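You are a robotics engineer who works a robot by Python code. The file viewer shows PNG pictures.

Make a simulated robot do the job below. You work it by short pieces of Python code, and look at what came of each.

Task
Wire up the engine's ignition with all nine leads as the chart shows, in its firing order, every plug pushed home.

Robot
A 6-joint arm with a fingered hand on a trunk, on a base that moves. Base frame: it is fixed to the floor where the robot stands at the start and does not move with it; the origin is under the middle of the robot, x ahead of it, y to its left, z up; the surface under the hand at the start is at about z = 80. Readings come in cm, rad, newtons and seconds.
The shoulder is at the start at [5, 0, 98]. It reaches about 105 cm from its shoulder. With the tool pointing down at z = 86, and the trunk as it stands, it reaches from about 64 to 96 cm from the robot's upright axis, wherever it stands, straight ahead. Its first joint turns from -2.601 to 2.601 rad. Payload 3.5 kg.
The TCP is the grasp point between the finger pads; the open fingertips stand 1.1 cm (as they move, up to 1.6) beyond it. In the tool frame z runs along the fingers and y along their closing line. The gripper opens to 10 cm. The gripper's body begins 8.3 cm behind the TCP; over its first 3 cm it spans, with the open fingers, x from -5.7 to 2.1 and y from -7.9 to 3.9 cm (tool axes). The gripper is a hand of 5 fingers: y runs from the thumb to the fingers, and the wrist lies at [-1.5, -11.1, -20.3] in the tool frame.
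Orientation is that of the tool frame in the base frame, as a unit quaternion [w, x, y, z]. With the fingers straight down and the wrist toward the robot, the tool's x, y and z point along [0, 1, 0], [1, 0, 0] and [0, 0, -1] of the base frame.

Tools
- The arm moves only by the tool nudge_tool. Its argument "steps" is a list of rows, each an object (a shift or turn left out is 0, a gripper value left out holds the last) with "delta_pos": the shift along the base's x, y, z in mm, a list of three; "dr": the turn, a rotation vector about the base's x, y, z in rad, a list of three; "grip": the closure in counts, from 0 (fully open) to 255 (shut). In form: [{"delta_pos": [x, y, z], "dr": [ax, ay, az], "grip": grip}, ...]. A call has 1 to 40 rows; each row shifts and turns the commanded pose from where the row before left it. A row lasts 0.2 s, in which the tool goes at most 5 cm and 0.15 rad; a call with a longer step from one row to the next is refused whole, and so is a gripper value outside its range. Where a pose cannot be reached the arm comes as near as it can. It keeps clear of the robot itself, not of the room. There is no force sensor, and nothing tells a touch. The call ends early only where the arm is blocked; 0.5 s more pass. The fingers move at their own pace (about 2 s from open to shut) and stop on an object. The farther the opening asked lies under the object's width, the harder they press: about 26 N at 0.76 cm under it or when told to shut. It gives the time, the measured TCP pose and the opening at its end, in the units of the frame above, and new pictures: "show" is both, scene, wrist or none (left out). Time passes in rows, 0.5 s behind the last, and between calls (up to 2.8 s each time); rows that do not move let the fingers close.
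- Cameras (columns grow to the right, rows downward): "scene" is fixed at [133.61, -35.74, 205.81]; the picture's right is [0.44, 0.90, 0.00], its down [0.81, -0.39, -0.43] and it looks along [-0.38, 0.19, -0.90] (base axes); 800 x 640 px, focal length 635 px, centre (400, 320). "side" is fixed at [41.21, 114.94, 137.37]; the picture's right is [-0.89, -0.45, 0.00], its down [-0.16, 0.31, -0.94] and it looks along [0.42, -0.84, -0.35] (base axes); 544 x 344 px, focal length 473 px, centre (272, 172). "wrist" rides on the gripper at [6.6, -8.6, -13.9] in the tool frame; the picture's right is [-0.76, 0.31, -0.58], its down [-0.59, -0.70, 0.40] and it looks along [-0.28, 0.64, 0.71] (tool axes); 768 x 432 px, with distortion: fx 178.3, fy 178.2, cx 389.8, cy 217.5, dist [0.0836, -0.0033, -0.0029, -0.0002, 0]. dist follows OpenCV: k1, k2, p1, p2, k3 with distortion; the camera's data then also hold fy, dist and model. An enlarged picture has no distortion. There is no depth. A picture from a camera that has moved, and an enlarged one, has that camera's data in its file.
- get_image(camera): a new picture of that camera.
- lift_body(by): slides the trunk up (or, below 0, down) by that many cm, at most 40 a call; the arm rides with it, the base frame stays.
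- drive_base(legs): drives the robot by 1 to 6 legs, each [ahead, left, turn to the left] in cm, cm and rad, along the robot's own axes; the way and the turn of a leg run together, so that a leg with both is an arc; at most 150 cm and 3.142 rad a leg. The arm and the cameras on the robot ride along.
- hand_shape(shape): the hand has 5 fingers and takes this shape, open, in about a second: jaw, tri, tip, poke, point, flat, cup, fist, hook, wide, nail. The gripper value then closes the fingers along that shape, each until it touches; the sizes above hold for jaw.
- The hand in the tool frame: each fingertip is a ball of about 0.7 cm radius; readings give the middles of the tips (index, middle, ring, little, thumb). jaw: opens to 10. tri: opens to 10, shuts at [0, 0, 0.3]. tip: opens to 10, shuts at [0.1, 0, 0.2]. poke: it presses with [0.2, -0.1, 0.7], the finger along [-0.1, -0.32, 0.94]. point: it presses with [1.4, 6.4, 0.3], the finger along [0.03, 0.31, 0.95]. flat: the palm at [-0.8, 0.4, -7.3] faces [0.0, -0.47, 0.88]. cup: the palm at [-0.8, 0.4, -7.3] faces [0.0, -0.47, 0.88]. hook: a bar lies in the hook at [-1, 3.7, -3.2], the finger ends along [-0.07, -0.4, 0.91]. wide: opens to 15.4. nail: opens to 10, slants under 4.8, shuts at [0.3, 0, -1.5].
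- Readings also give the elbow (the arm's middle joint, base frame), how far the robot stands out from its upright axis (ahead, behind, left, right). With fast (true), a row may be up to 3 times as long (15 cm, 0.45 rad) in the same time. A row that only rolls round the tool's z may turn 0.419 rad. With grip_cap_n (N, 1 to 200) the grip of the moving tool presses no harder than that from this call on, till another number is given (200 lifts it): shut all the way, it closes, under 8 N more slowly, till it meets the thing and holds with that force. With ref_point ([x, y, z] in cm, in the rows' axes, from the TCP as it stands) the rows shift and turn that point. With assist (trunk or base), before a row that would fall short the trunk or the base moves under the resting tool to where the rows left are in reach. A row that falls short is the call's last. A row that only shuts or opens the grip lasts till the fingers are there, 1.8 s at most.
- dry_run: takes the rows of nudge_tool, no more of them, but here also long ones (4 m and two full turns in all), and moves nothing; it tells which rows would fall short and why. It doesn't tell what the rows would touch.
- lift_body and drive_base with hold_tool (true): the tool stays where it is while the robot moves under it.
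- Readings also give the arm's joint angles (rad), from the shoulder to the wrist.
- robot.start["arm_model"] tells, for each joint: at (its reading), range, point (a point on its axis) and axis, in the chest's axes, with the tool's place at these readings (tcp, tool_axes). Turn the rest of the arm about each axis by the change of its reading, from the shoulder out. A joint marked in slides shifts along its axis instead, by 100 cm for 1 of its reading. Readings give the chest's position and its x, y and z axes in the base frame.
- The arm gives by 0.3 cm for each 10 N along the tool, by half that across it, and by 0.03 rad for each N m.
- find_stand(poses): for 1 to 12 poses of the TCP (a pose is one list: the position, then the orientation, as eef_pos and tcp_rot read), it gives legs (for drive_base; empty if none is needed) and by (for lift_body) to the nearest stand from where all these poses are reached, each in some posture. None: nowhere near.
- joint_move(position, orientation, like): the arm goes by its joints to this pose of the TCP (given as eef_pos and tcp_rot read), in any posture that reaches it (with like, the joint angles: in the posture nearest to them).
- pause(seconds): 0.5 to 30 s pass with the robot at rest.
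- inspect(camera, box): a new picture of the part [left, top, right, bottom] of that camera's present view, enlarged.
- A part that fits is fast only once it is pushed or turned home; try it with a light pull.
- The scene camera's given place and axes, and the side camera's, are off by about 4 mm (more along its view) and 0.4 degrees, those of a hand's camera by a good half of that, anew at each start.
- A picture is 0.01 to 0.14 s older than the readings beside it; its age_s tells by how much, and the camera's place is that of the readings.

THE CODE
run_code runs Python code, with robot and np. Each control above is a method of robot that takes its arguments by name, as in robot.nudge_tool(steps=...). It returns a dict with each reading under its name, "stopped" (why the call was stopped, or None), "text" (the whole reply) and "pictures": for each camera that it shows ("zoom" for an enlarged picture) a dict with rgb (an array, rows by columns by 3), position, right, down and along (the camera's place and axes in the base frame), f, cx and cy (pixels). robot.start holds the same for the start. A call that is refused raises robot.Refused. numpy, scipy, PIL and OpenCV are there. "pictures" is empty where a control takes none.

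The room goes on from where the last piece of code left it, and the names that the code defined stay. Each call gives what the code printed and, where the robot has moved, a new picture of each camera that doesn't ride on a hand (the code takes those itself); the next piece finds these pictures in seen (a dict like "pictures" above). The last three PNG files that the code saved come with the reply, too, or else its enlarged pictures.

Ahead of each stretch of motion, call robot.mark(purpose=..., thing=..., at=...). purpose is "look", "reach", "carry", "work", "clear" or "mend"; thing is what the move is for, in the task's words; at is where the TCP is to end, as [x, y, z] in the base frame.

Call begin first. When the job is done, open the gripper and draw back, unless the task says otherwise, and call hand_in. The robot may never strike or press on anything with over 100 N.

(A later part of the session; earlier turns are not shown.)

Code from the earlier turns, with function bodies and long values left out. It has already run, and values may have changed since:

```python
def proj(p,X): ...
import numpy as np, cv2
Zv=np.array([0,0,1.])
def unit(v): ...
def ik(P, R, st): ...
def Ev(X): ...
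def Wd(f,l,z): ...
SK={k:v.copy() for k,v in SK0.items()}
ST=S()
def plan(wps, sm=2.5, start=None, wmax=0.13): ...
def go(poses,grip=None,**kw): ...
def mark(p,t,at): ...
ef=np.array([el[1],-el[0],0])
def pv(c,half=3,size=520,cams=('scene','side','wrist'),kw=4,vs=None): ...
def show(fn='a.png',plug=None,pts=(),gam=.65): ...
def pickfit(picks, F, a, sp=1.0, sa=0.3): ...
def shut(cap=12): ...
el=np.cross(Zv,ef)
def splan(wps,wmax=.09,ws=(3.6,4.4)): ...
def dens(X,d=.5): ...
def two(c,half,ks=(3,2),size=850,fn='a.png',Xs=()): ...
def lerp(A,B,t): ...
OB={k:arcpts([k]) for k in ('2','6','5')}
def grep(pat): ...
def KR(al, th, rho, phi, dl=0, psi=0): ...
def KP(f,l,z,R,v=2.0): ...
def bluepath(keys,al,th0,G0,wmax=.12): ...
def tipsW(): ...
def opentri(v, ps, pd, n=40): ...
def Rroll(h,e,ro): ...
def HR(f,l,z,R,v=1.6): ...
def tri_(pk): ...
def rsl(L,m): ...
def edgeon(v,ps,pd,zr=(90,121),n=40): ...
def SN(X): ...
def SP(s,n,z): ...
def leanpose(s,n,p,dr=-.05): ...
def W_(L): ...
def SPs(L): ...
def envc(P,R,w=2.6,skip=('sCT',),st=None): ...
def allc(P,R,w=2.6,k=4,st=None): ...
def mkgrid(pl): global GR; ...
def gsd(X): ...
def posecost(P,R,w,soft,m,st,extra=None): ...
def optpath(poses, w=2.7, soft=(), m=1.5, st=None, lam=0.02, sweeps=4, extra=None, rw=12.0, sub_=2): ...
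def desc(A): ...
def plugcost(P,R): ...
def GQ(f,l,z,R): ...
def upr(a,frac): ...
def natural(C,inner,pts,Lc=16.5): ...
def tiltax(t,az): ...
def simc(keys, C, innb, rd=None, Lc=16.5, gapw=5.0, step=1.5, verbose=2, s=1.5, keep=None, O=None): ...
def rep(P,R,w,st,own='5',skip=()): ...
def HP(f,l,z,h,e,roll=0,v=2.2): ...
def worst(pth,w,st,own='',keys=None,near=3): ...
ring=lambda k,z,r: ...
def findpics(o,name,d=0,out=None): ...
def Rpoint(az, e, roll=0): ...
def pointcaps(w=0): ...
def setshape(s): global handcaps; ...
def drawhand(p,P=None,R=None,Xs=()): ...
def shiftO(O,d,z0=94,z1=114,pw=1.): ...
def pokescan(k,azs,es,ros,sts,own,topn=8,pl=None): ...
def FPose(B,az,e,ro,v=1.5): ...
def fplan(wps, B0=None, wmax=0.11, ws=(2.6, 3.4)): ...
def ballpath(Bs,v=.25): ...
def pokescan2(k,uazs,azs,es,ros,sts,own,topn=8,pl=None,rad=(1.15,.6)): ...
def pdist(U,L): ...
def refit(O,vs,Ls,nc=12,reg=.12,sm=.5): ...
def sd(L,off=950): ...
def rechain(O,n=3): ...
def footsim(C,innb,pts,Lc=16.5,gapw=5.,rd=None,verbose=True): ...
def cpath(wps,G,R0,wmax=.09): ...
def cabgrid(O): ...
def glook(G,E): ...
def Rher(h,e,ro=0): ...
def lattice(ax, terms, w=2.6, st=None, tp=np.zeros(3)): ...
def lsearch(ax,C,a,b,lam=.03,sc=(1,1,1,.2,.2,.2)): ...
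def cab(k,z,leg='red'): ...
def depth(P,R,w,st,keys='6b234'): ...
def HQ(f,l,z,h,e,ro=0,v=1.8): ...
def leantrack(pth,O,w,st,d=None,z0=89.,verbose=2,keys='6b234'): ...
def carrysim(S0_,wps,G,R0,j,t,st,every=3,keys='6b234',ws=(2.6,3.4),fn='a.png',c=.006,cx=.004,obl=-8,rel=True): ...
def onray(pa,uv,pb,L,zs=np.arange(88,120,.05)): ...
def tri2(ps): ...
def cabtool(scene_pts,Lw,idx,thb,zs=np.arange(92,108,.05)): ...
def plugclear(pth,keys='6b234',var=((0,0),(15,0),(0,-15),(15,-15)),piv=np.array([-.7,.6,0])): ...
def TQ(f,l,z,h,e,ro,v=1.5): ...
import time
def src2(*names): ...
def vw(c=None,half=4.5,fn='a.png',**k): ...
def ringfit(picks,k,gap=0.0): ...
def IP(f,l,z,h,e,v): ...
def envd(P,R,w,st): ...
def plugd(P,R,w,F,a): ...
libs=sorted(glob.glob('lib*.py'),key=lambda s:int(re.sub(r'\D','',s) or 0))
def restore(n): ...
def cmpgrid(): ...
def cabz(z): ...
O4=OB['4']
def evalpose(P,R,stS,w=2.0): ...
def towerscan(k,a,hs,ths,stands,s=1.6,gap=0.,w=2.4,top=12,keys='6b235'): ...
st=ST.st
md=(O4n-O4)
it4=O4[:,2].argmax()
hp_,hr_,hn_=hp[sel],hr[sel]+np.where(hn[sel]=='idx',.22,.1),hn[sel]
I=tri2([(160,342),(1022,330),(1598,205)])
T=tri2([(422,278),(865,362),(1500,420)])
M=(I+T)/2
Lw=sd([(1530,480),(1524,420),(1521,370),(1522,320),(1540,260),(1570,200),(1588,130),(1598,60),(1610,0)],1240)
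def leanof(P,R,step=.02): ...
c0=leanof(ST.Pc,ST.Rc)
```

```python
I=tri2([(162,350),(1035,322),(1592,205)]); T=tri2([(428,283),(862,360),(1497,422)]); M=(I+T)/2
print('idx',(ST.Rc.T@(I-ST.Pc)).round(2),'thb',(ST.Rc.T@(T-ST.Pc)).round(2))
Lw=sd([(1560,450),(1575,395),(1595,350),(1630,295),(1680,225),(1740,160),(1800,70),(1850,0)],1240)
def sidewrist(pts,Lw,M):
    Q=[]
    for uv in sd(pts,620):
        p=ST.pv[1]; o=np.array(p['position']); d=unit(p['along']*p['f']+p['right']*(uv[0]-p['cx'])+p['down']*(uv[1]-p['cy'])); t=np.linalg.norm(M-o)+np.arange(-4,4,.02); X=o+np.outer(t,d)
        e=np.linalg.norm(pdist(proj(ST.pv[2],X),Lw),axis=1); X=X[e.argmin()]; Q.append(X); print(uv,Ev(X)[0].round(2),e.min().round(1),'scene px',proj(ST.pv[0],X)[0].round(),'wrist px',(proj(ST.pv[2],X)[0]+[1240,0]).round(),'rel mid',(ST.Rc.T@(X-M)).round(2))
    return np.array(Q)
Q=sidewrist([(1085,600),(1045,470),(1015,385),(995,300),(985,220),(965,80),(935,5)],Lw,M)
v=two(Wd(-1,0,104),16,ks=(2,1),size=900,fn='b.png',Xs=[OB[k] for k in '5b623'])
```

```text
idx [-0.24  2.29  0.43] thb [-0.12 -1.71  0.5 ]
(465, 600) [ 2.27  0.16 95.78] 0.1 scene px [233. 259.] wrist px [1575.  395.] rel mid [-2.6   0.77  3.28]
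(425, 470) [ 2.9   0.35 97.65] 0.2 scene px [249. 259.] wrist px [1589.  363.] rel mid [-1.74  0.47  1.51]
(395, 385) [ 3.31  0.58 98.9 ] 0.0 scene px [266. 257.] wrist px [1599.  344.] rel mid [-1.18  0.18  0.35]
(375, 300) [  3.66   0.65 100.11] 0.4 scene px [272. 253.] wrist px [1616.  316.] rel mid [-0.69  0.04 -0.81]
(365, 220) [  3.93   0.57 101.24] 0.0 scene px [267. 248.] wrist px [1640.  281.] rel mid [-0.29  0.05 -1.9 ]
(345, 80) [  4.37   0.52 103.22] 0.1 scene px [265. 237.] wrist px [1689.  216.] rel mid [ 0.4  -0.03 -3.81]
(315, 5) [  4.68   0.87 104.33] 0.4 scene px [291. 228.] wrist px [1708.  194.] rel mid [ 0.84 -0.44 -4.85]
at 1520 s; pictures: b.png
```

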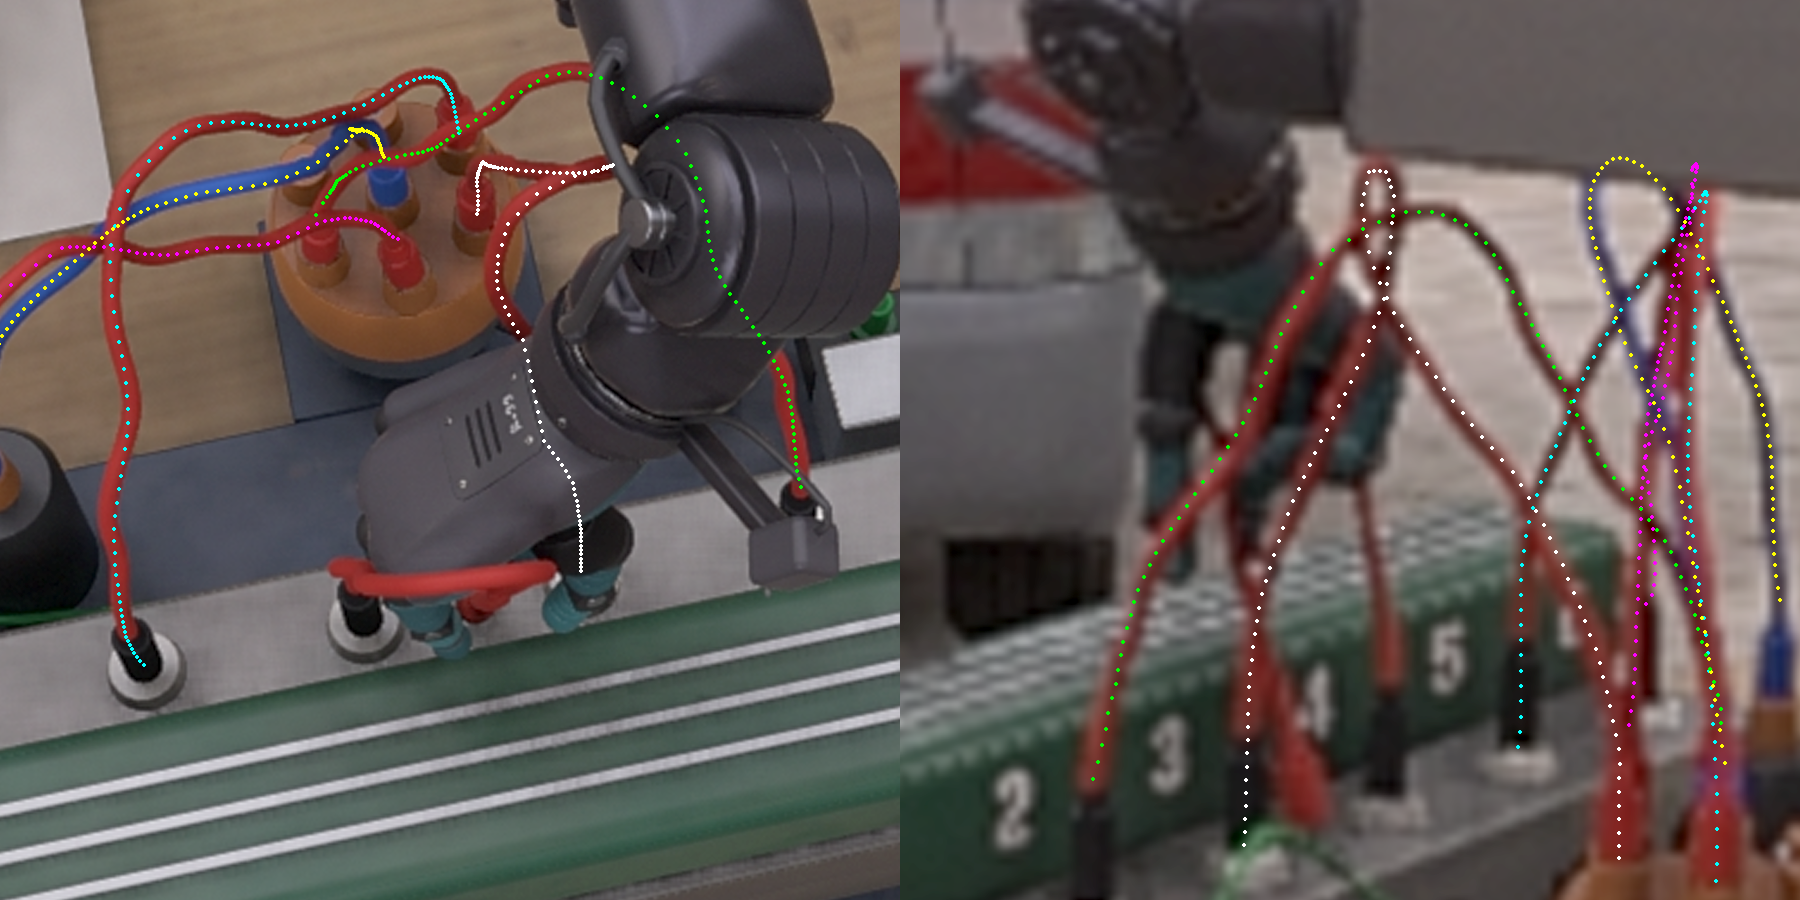

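```python
Mt=ST.Rc.T@(M-ST.Pc); Ct=ST.Rc.T@(Q[5]-ST.Pc); foot=Wd(.3,.2,89)
for h,e,ro in [(2,87,4),(2,90,4),(2,90,8),(2,93,8),(8,90,8),(2,90,12)]:
    for f_,z_ in [(4.55,99.9),(4.0,99.9),(3.5,99.9),(3.5,99.2),(3.0,99.9)]:
        R=Rher(h,e,ro); P=Wd(f_,1.0,z_); Cw=P+R@Ct; dv=Cw-np.array([np.interp(Cw[2],Q[:,2],Q[:,i]) for i in range(3)]); dv=ef*(dv@ef)
        Qn=Q+np.outer((Q[:,2]-89)/(Cw[2]-89),dv); T=(Qn-P)@R-Mt; c=[np.interp(0,T[::-1,2],T[::-1,i]) for i in (0,1)]
        q=ik(P,R,st)[0]; ev_=evalpose(P,R,st,2.5)
        if c[0]>-.6: print((h,e,ro),(f_,z_),np.round(c,2),ev_[:2],q[[3,5]].round(3))
```

```text
(2, 87, 4) (3.5, 99.9) [-0.51  0.12] (1.0, 'lit') [ 0.299 -1.532]
(2, 87, 4) (3.5, 99.2) [-0.59  0.18] (0.8, 'lit') [ 0.299 -1.525]
(2, 87, 4) (3.0, 99.9) [-0.37  0.12] (0.6, 'rng') [ 0.294 -1.533]
(2, 90, 4) (4.0, 99.9) [-0.48  0.11] (1.5, 'boom') [ 0.314 -1.575]
(2, 90, 4) (3.5, 99.9) [-0.34  0.12] (1.2, 'lit') [ 0.309 -1.575]
(2, 90, 4) (3.5, 99.2) [-0.43  0.18] (0.9, 'lit') [ 0.309 -1.568]
(2, 90, 4) (3.0, 99.9) [-0.21  0.12] (0.9, 'rng') [ 0.304 -1.575]
(2, 90, 8) (4.0, 99.9) [-0.47  0.15] (1.8, 'lit') [ 0.314 -1.572]
(2, 90, 8) (3.5, 99.9) [-0.34  0.16] (1.3, 'rng') [ 0.309 -1.572]
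(2, 90, 8) (3.5, 99.2) [-0.43  0.22] (1.1, 'lit') [ 0.309 -1.565]
(2, 90, 8) (3.0, 99.9) [-0.2   0.16] (1.1, 'rng') [ 0.304 -1.572]
(2, 93, 8) (4.55, 99.9) [ 1.49 -0.72] (-0.3, 'boom') [ 0.37  -1.699]
(2, 93, 8) (4.0, 99.9) [ 1.34 -0.73] (0.0, 'boom') [ 0.365 -1.7  ]
(2, 93, 8) (3.5, 99.9) [ 1.2  -0.73] (-0.1, 'boom') [ 0.36  -1.701]
(2, 93, 8) (3.5, 99.2) [ 1.29 -0.8 ] (-0.5, 'boom') [ 0.36  -1.695]
(2, 93, 8) (3.0, 99.9) [ 1.06 -0.73] (-0.3, 'boom') [ 0.355 -1.702]
(8, 90, 8) (4.55, 99.9) [-0.6   0.07] (2.0, 'boom') [ 0.311 -1.52 ]
(8, 90, 8) (4.0, 99.9) [-0.45  0.09] (2.0, 'lit') [ 0.306 -1.52 ]
(8, 90, 8) (3.5, 99.9) [-0.32  0.11] (1.5, 'rng') [ 0.301 -1.52 ]
(8, 90, 8) (3.5, 99.2) [-0.42  0.16] (1.3, 'lit') [ 0.301 -1.513]
(8, 90, 8) (3.0, 99.9) [-0.19  0.12] (1.3, 'rng') [ 0.296 -1.521]
(2, 90, 12) (4.0, 99.9) [-0.47  0.19] (2.0, 'lit') [ 0.314 -1.571]
(2, 90, 12) (3.5, 99.9) [-0.33  0.2 ] (1.5, 'rng') [ 0.309 -1.571]
(2, 90, 12) (3.5, 99.2) [-0.43  0.27] (1.3, 'lit') [ 0.309 -1.563]
(2, 90, 12) (3.0, 99.9) [-0.2  0.2] (1.3, 'rng') [ 0.304 -1.571]
at 1520 s; pictures: none, as the robot has not moved
```

```python
R=Rher(4,89.5,7); P=Wd(3.2,1.05,99.5)
pb=splan([(P,R,.4)],wmax=.04,ws=(1.5,2)); print(len(pb),worst(pb,2.5,st,keys='6b235'))
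go(pb)
pv(ST.Pc,4.5,620); show('a.png',pts=[ST.Pc+ST.Rc@np.array(p) for p in ([-.25,2.27,.42],[-.15,-1.68,.52])])
```

```text
8 {'6': (8.2, 'lit', 7), 'b': (7.3, 'plm', 7), '2': (1.5, 'boom', 0), '3': (1.0, 'lit', 5), '5': (7.9, 'plm', 7)}
t 1522.5 P [101.92 -25.25  99.57] E [ 2.942  0.906 99.57 ] err [-0.285 -0.08   0.07 ] rerr [-0.003 -0.003  0.   ] w 2.46 stopped None
   q [ 0.175  1.569  0.     0.298 -0.527 -1.541  1.543] stand [-82.164   5.998 121.11 ] -0.03 idx [0.05 1.96 0.42] thb [ 0.03 -2.11  0.26]
at 1523 s; pictures: scene, side, a.png
```

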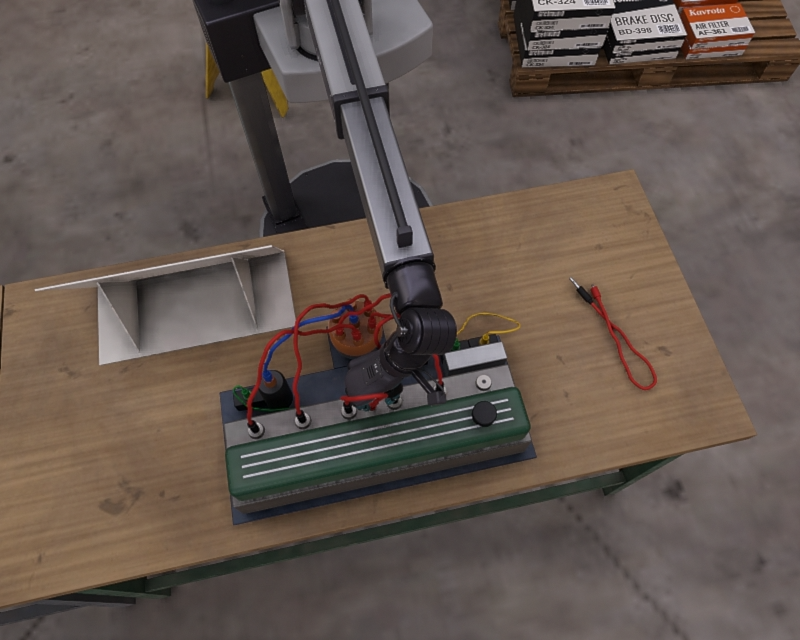

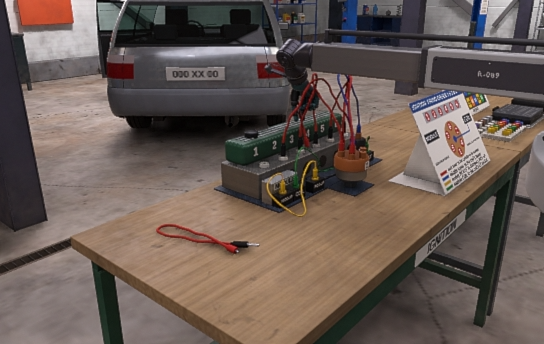

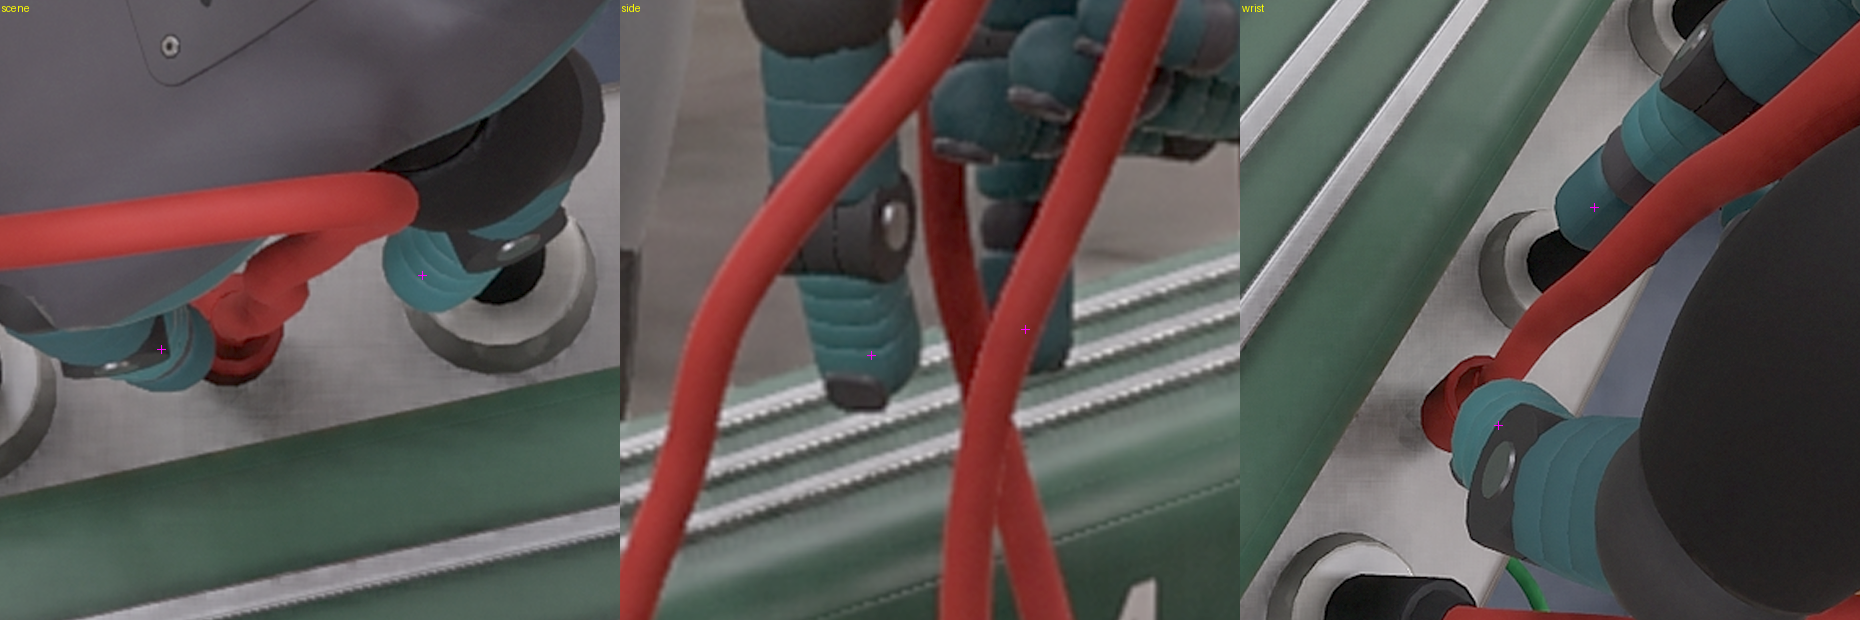

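```python
I=tri2([(162,345),(1030,328),(1600,205)]); T=tri2([(428,268),(866,355),(1507,428)]); M=(I+T)/2
print('idx',(ST.Rc.T@(I-ST.Pc)).round(2),'thb',(ST.Rc.T@(T-ST.Pc)).round(2))
Lw=sd([(1480,400),(1510,365),(1540,320),(1585,290),(1630,245),(1680,200),(1760,150),(1850,65)],1240)
Q=sidewrist([(1040,600),(1010,480),(980,380),(955,290),(942,200),(935,110),(915,10)],Lw,M)
```

```text
idx [-0.3   2.28  0.38] thb [-0.2  -1.77  0.46]
(420, 600) [ 1.74  0.18 95.22] 0.3 scene px [244. 316.] wrist px [1515.  357.] rel mid [-1.3   1.02  3.72]
(390, 480) [ 2.31  0.21 96.94] 0.1 scene px [249. 317.] wrist px [1537.  325.] rel mid [-0.72  0.82  2.02]
(360, 380) [ 2.7   0.47 98.42] 0.2 scene px [267. 309.] wrist px [1556.  309.] rel mid [-0.29  0.42  0.58]
(335, 290) [ 3.02  0.7  99.76] 0.6 scene px [283. 298.] wrist px [1579.  295.] rel mid [ 0.05  0.04 -0.71]
(322, 200) [  3.31   0.67 101.04] 0.6 scene px [282. 291.] wrist px [1612.  264.] rel mid [ 0.35 -0.06 -1.99]
(315, 110) [  3.58   0.53 102.3 ] 0.3 scene px [273. 283.] wrist px [1654.  224.] rel mid [ 0.62 -0.06 -3.26]
(295, 10) [  3.9    0.63 103.74] 0.7 scene px [280. 272.] wrist px [1699.  187.] rel mid [ 0.96 -0.31 -4.67]
at 1523 s; pictures: none, as the robot has not moved
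```

```python
shut(14)
pv(ST.Pc,4.5,620); show('a.png')
```

```text
t 1524.8 P [101.93 -25.25  99.57] E [ 2.952  0.908 99.57 ] err [-0.275 -0.08   0.07 ] rerr [-0.003 -0.003  0.   ] w 0.15 stopped None
   q [ 0.175  1.569  0.     0.298 -0.527 -1.541  1.543] stand [-82.164   5.998 121.11 ] -0.03 idx [0.11 1.33 0.31] thb [ 0.12 -0.72  0.52]
at 1525 s; pictures: scene, side, a.png
```

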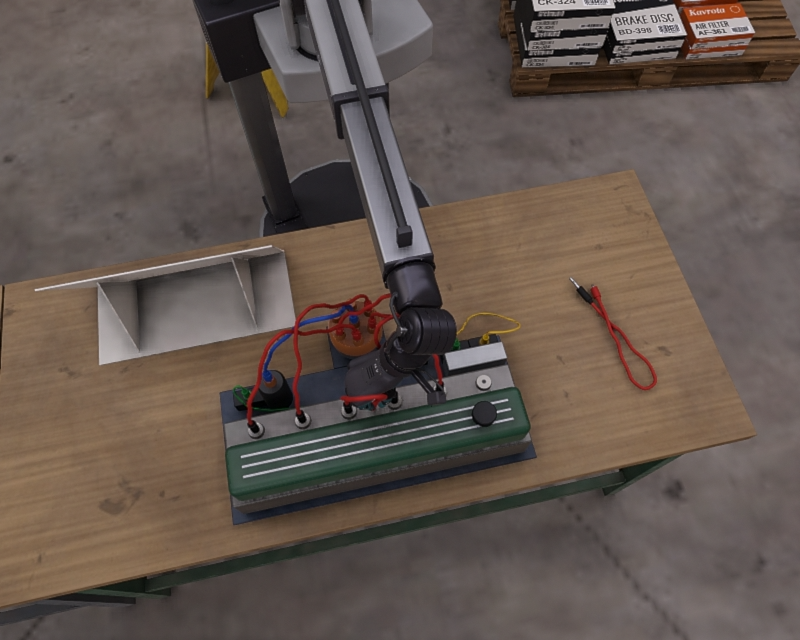

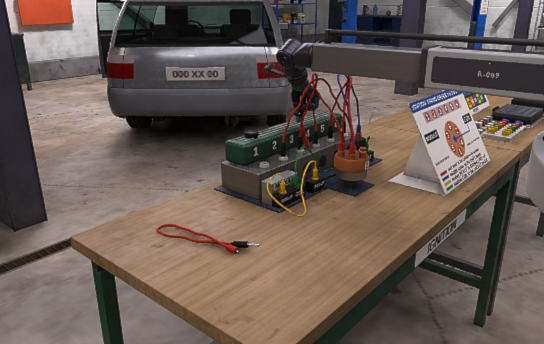

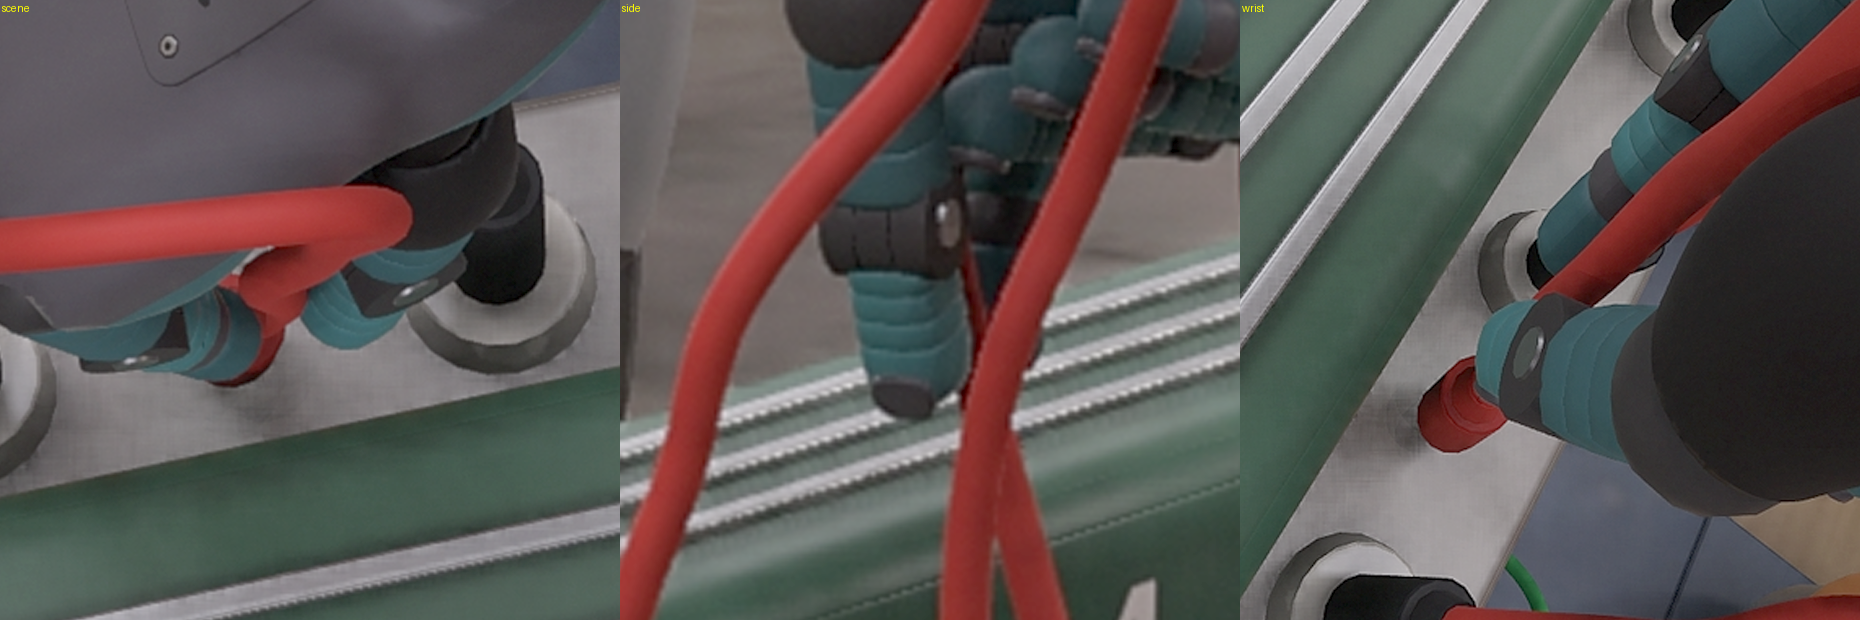

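```python
shut(200)
pv(ST.Pc,4.5,620); show('a.png')
```

```text
t 1526.0 P [101.91 -25.21  99.56] E [ 2.923  0.942 99.56 ] err [-0.295 -0.04   0.06 ] rerr [-0.005 -0.001  0.   ] w 0.46 stopped None
   q [ 0.175  1.569  0.     0.298 -0.527 -1.541  1.545] stand [-82.164   5.998 121.11 ] -0.03 idx [0.08 1.37 0.24] thb [ 0.11 -0.8   0.36]
at 1526 s; pictures: scene, side, a.png
```

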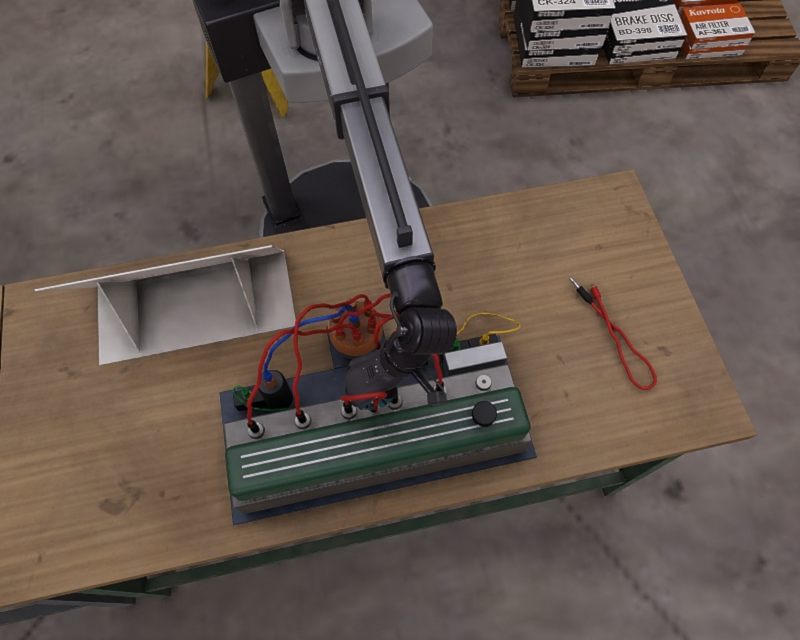

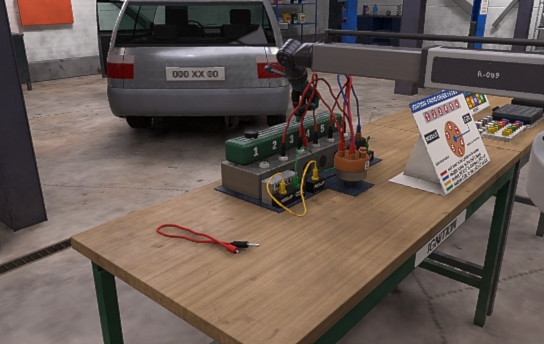

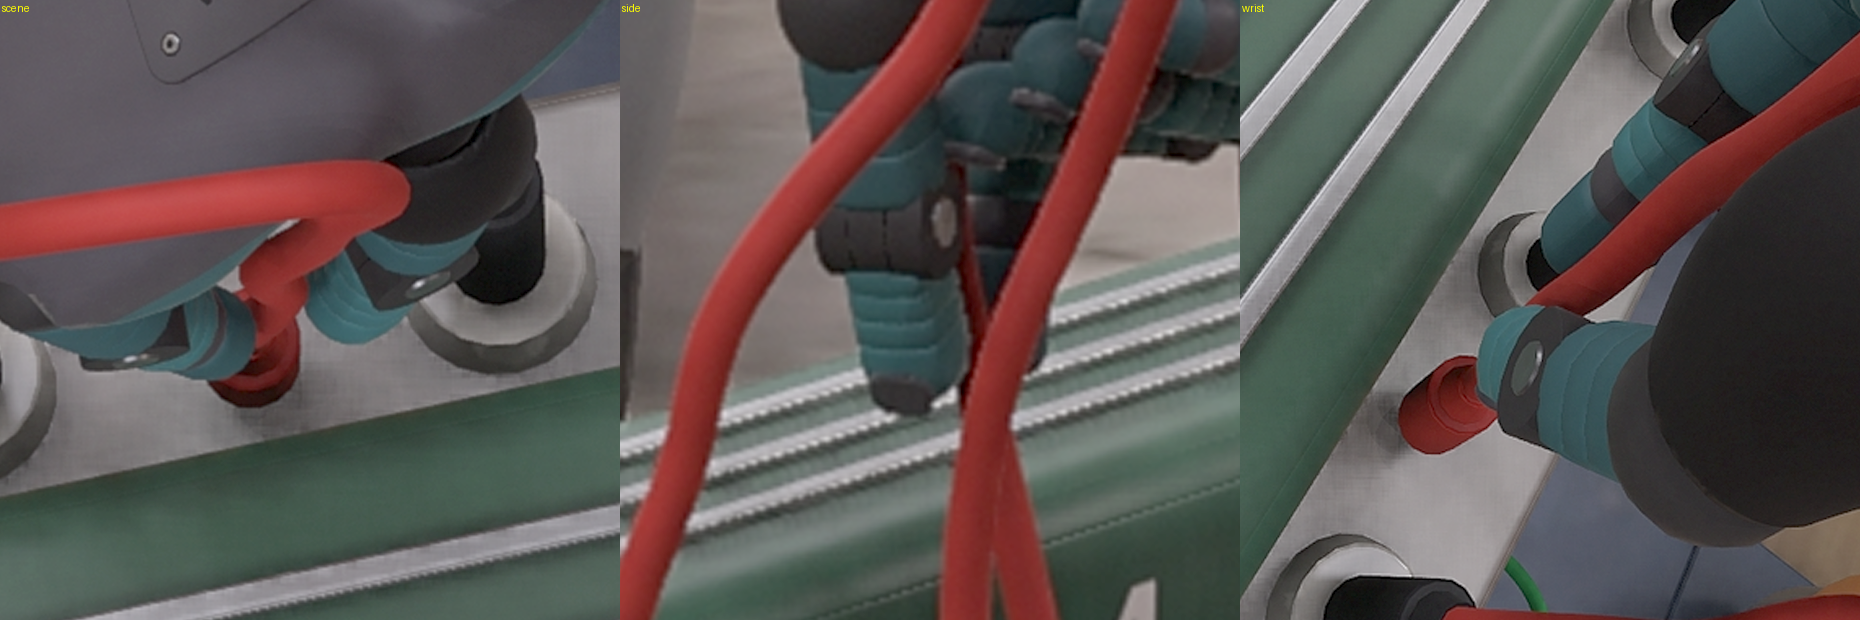

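```python
pb=splan([HQ(3.0,.9,102,4,89.5,7,.7),HQ(2.2,.5,107,6,89.5,10,1.2)],ws=(2,2.6)); print(len(pb),worst(pb,.8,st,keys='6b235'))
mark('carry','red plug of lead 4 to tower 4',SK['T4']+Zv*10.5+ef*2)
go(pb)
v=two(Wd(0,0,106),16,ks=(2,1),size=900,fn='b.png',Xs=[OB[k] for k in '5b623'])
pv(ST.Pc-Zv*4,7,620); show('a.png')
```

```text
13 {'6': (8.2, 'lit', 5), 'b': (4.5, 'plm', 9), '2': (1.9, 'boom', 0), '3': (1.0, 'lit', 0), '5': (7.9, 'plm', 2)}
t 1529.2 P [100.93 -25.63 107.07] E [  2.068   0.305 107.07 ] err [-0.174 -0.159  0.07 ] rerr [ 0.    -0.002  0.002] w 0.33 stopped None
   q [ 0.199  1.674  0.     0.291 -0.468 -1.609  1.445] stand [-82.154   6.001 121.11 ] -0.03 idx [0.09 1.07 0.28] thb [ 0.11 -0.8   0.36]
at 1530 s; pictures: scene, side, b.png, a.png
```

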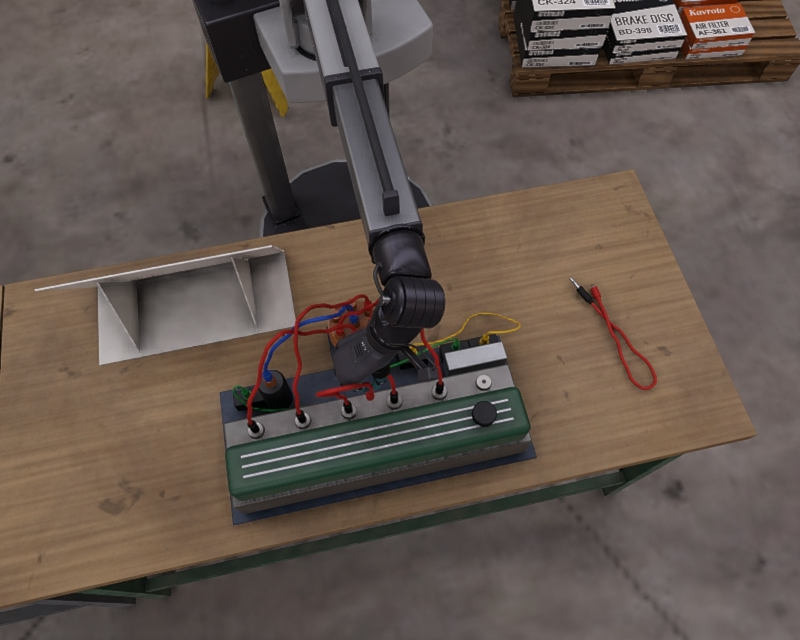

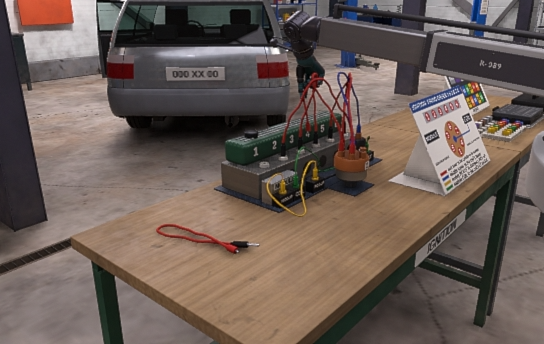

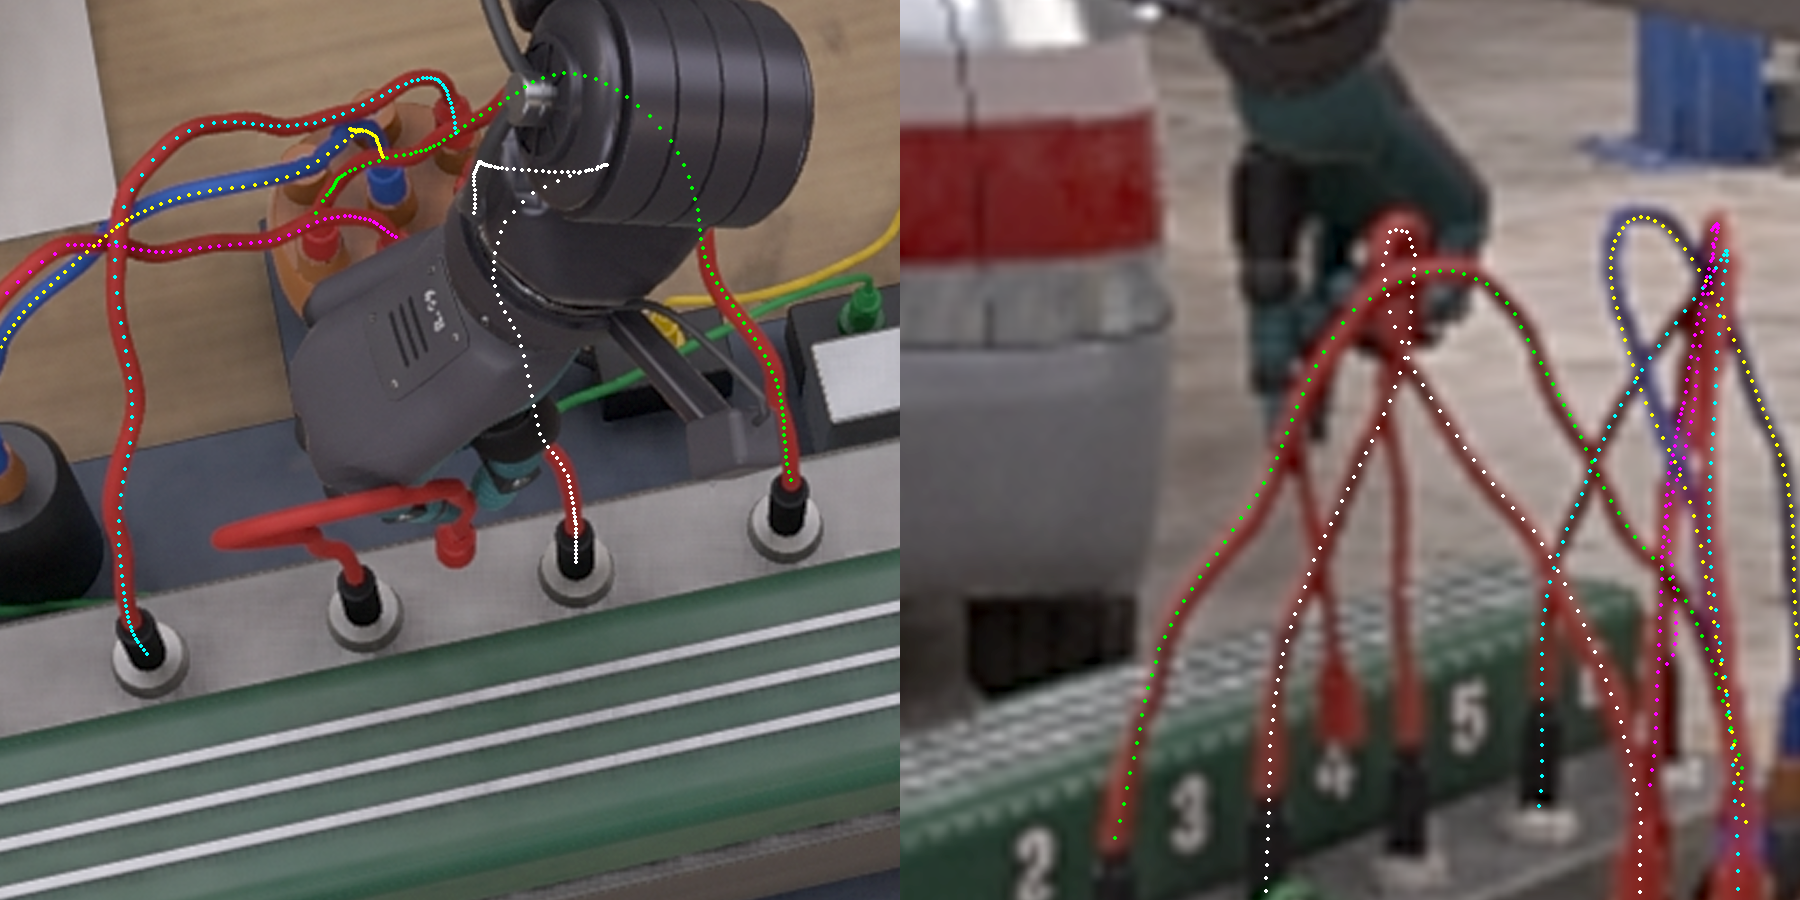

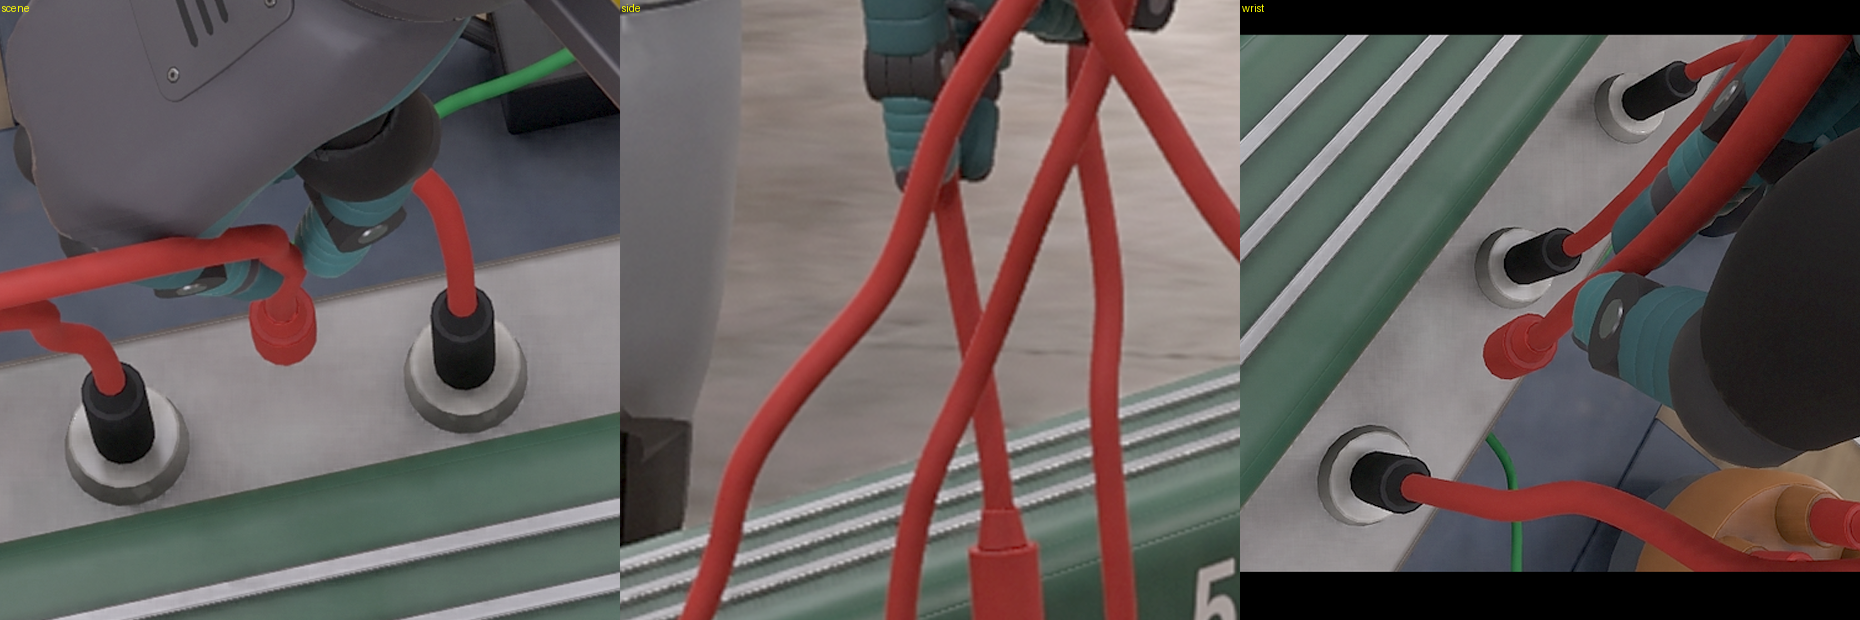

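```python
for f in libs[::-1]:
    tx=open(f).read()
    if 'class Sim' in tx: i=tx.index('class Sim'); print(f,tx[i:i+1500]); break
pv(ST.Pc-Zv*7,7,620); show('a.png')
print(np.round(Ev(OB['2'][OB['2'][:,2]>103][::3]),1))
```

```text
lib50.py class Sim:
    # lead with its black plug seated; pinch on segment j; other leads are soft obstacles
    def __init__(s,C,innb,O,Lc=16.5,gapw=5.,mu=.6,ko=60.):
        s.rd=Rod('black',Lc=Lc,gapw=gapw); s.F=SK[C]; x=Zv; y=azd(innb); s.R0=np.stack([x,y,np.cross(x,y)],1); s.T=cKDTree(O); s.O=O; s.mu=mu; s.ko=ko; s.Yp=None
        n=s.rd.n; s.W=[]; s.rr=[]
        for i in range(2,n):
            for t in (1/3,2/3,1.):
                w=np.zeros(n+1); w[i]=1-t; w[i+1]=t; s.W.append(w); s.rr.append(.35 if i<n-2 else (.78 if i==n-2 and t<1 else (.6 if i==n-2 else .05)))
        s.W=np.array(s.W); s.rr=np.array(s.rr); s.X,s.Rs=s.rd.fk(s.F,s.R0,s.rd.Q)
    def step(s,pin=None,j=18,Rt=None,K=None,it=14,tip=None,t=.5):
        r=s.rd; n=r.n
        for _ in range(it):
            X,Rs=r.fk(s.F,s.R0,r.Q); th=Rot.from_matrix(r.Q).as_rotvec(); Kk=r.k[:,None]*np.array([r.tors,1,1]); J=np.zeros((n+1,3,n,3))
            for i in range(1,n): J[i+1:,:,i,:]=np.cross(Rs[i].T[None],(X[i+1:]-X[i])[:,None]).transpose(0,2,1)
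            J=J.reshape(n+1,3,3*n); wv=np.r_[r.m,0]/2+np.r_[0,r.m]/2; g=(Kk*th).ravel()+np.einsum('i,ij->j',wv,J[:,2]); H=np.diag(Kk.ravel()+150.)
            Y=s.W@X; s.Yp=Y.copy() if s.Yp is None else s.Yp; e=np.eye(3)*.05; d=gsd(np.vstack([Y,Y+e[0],Y+e[1],Y+e[2]])).reshape(4,-1); nr=(d[1:]-d[0]).T/.05
            d2,jj=s.T.query(Y); s.cf=[]
            for pen,N,kc,nm in ((s.rr-d[0],nr,300.,'env'),(s.rr+.45-d2,Y-s.O[jj],s.ko,'lead')):
                for i in np.where(pen>-.
[[-13.1  -0.7 103.2]
 [-12.6   0.3 104.4]
 [-12.    1.  105.6]
 [-11.4   1.5 106.9]
 [-11.    2.1 108.2]
 [-10.8   2.9 109.4]
 [-10.7   3.8 110.6]
 [-10.5   4.8 111.8]
 [-10.3   5.7 113.1]
 [ -9.7   6.7 113.9]
 [ -9.    7.7 114.2]
 [ -8.    8.6 113.9]
 [ -6.9   9.5 113. ]
 [ -6.1  10.  111.6]
 [ -5.4  10.2 110.2]
 [ -4.9  10.2 108.8]
 [ -4.3  10.4 107.5]
 [ -3.8  10.8 106.3]
 [ -3.2  11.4 105.1]
 [ -2.6  11.9 103.9]]
at 1530 s; pictures: a.png
```

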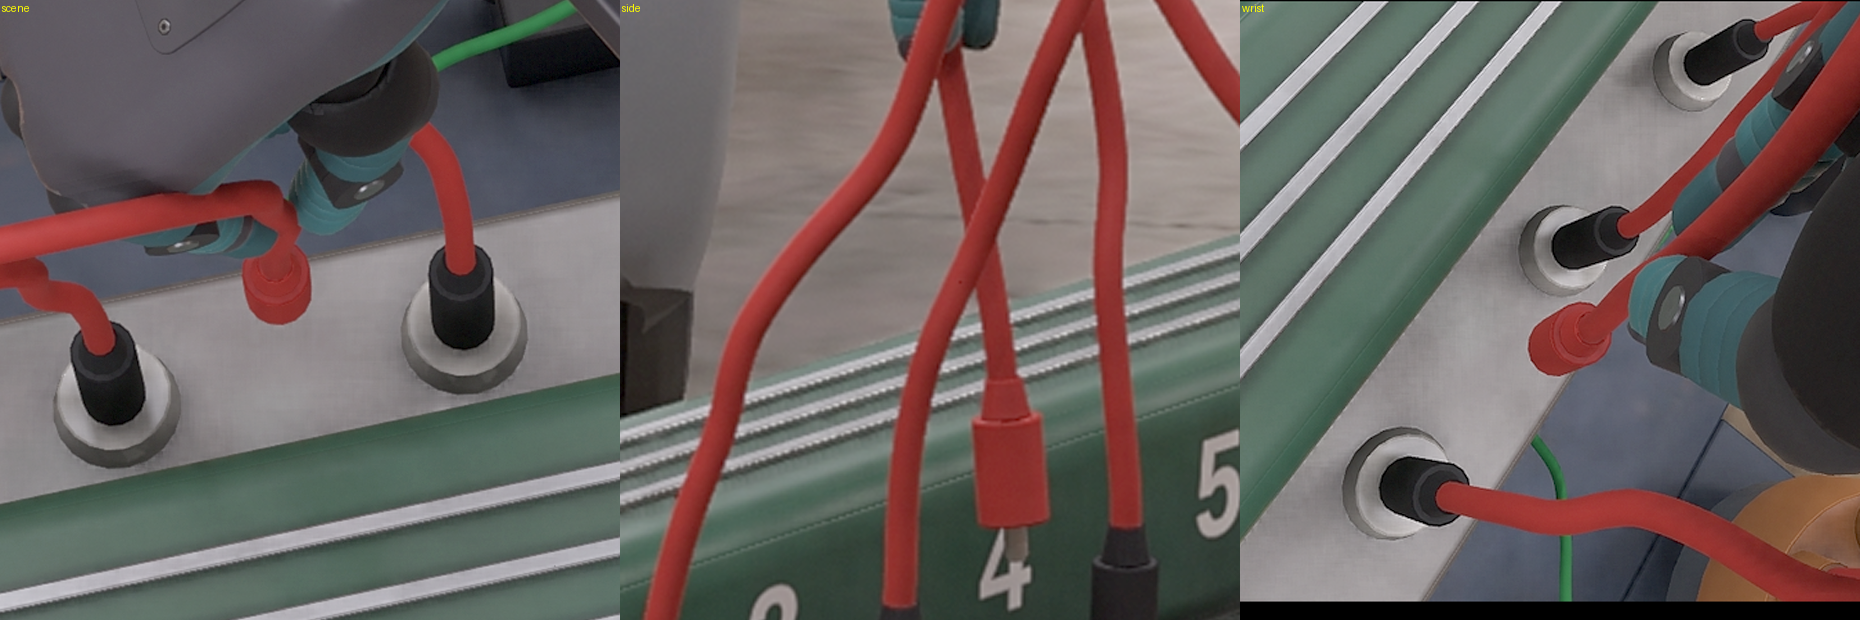

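```python
F,a=pickfit([(-2.35,276,275),(0,278,292),(-2.35,1007,415),(0,1014,517),(.7,1018,553),(-2.35,1580,332),(0,1557,347)],ST.Pc-Zv*11.5-ef*1.5,-Zv)
ST.Ft=ST.Rc.T@(F-ST.Pc); ST.at=ST.Rc.T@a; print(Ev(F).round(2),ST.Ft.round(2),ST.at.round(2),'tail',np.linalg.norm(F-ST.Pc+a*.95))
Oall=np.vstack([dens(OB[k]) for k in '6b235'])
S0=Sim('C4',90,Oall); Ls=np.linalg.norm(np.diff(S0.X,axis=0),axis=1); sc_=np.r_[0,np.cumsum(Ls)]; print(S0.rd.n,sc_.round(1))
for _ in range(3): S0.step(tip=Wd(.3,.2,88.95),it=20)
print(S0.info())
```

```text
resid [0.12, 0.09, 0.08, 0.04, 0.09, 0.12, 0.11]
[[ 0.15 -0.11 95.35]] [-2.2   2.41 11.39] [-0.16  0.14  0.98] tail 12.793177642237836
26 [ 0.   4.5  6.6  8.6 10.7 12.7 14.8 16.8 18.9 20.9 23.  24.3 25.7 27.  28.4 29.7 31.8 33.8 35.9 37.9 40.  42.  44.1 46.1 48.2 51.5 52.5]
('tip [ 0.3  0.2 88.9] tilt 8 az 105 top [ -0.   1. 114.]', '')
at 1530 s; pictures: none, as the robot has not moved
```

```python
G0=ST.Pc+ST.Rc@np.array([0,.15,.4])
wps=[HQ(1.2,.8,114,5,89,12,1.6),HQ(0,1.5,120,8,88,14,1.6),HQ(-3,1.8,122.5,12,86,14,1.5),HQ(-8,1.5,122.5,15,84,12,1.5),HQ(-13,-.5,120,18,80,8,1.5),HQ(-15.3,-3,114,18,78,4,1.5),HQ(-15.3,-3.3,106,18,76,2,1.5)]
t0=time.time(); S,pth=carrysim(S0,wps,G0,ST.Rc,20,.05,st,every=3,keys='6b235',c=.012); print(time.time()-t0)
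```

```text
0 [  2.   0. 107.] Mx   -1 My    5 ob  22 th 105 tip [ 4.4  6.8 96.1] tilt 32 az -109 top [ -0.  -7. 115.]  | plug (3.1, '3') hand ((2.4, 'lit'), '3') [ 0.29 -1.61]
 3 [  2.   0. 107.] Mx   90 My   42 ob  20 th 105 tip [ 4.4  6.6 96.9] tilt 31 az -111 top [ -1.  -7. 115.]  | plug (3.1, '3') hand ((2.4, 'lit'), '3') [ 0.29 -1.62]
 6 [  2.   1. 111.] Mx  412 My  166 ob  18 th 105 tip [  4.2   6.9 100.9] tilt 32 az -113 top [ -1.  -8. 116.]  | plug (3.9, '3') hand ((3.3, 'rng'), '3') [ 0.29 -1.67]
 9 [  1.   1. 116.] Mx  768 My  302 ob  18 th 107 tip [  3.7   7.6 105.9] tilt 35 az -114 top [ -1.  -3. 117.]  | plug (5.1, '3') hand ((4.8, 'thb'), '3') [ 0.29 -1.71]
12 [ -1.   2. 120.] Mx 1111 My  437 ob  18 th 109 tip [  2.5   8.7 110.5] tilt 39 az -114 top [ -1.  -0. 121.]  | plug (5.0, '3') hand ((6.0, 'thb'), '3') [ 0.28 -1.74]
15 [ -4.   2. 122.] Mx 1372 My  486 ob  19 th 113 tip [ -0.5   9.4 113.2] tilt 42 az -115 top [ -5.  -0. 122.]  | plug (3.2, '3') hand ((6.6, 'thb'), '3') [ 0.25 -1.73]
18 [ -8.   1. 122.] Mx 1475 My  457 ob  21 th 116 tip [ -4.2   9.3 113.4] tilt 45 az -116 top [ -9.  -1. 122.]  | plug (0.7, '3') hand ((7.1, 'thb'), '3') [ 0.19 -1.69]
21 [-12.  -0. 120.] Mx 1487 My  317 ob  22 th 119 tip [ -7.4   8.2 112.2] tilt 48 az -118 top [-12.  -2. 120.] lead 11@[ -7.  -9. 111.] | plug (-0.0, '3') hand ((6.6, 'idx'), 'b') [ 0.14 -1.61]
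24 [-14.  -2. 117.] Mx 1287 My  208 ob  24 th 121 tip [ -8.    6.9 110.4] tilt 60 az -127 top [-14.  -4. 118.] lead 132@[ -6. -10. 110.] | plug (-0.3, '3') hand ((4.9, 'idx'), '5') [ 0.1  -1.51]
27 [-15.  -3. 113.] Mx 1410 My  204 ob  25 th 123 tip [ -9.1   6.8 108.3] tilt 73 az -121 top [-15.  -7. 114.] lead 35@[-11.   3. 110.] | plug (-0.4, '2') hand ((2.5, 'idx'), '5') [ 0.07 -1.41]
30 [-15.  -3. 109.] Mx 1216 My  -18 ob  25 th 124 tip [-11.3   6.7 102.5] tilt 62 az -107 top [-13. -13. 111.] lead 41@[ -9. -13. 106.] | plug (-0.4, '3') hand ((1.1, 'idx'), '5') [ 0.06 -1.32]
33 [-15.  -3. 106.] Mx  790 My -103 ob  25 th 123 tip [-9.7  4.9 98.7] tilt 52 az -123 top [-13. -12. 110.] lead 90@[ -9. -13. 106.] | plug (-0.7, '2') hand ((0.6, 'thb'), '5') [ 0.05 -1.26]
35 [-15.  -3. 106.] Mx  780 My -190 ob  25 th 123 tip [-9.9  4.8 98.2] tilt 50 az -123 top [-13. -12. 110.] lead 83@[ -9. -13. 106.] | plug (-0.6, '2') hand ((0.6, 'thb'), '5') [ 0.05 -1.25]
released tip [-4.3 -3.2 87.9] tilt 15 az -147 top [-10.  -9. 111.] lead 14@[ -9. -11. 111.]
5.418142318725586
at 1530 s; pictures: a.png
```

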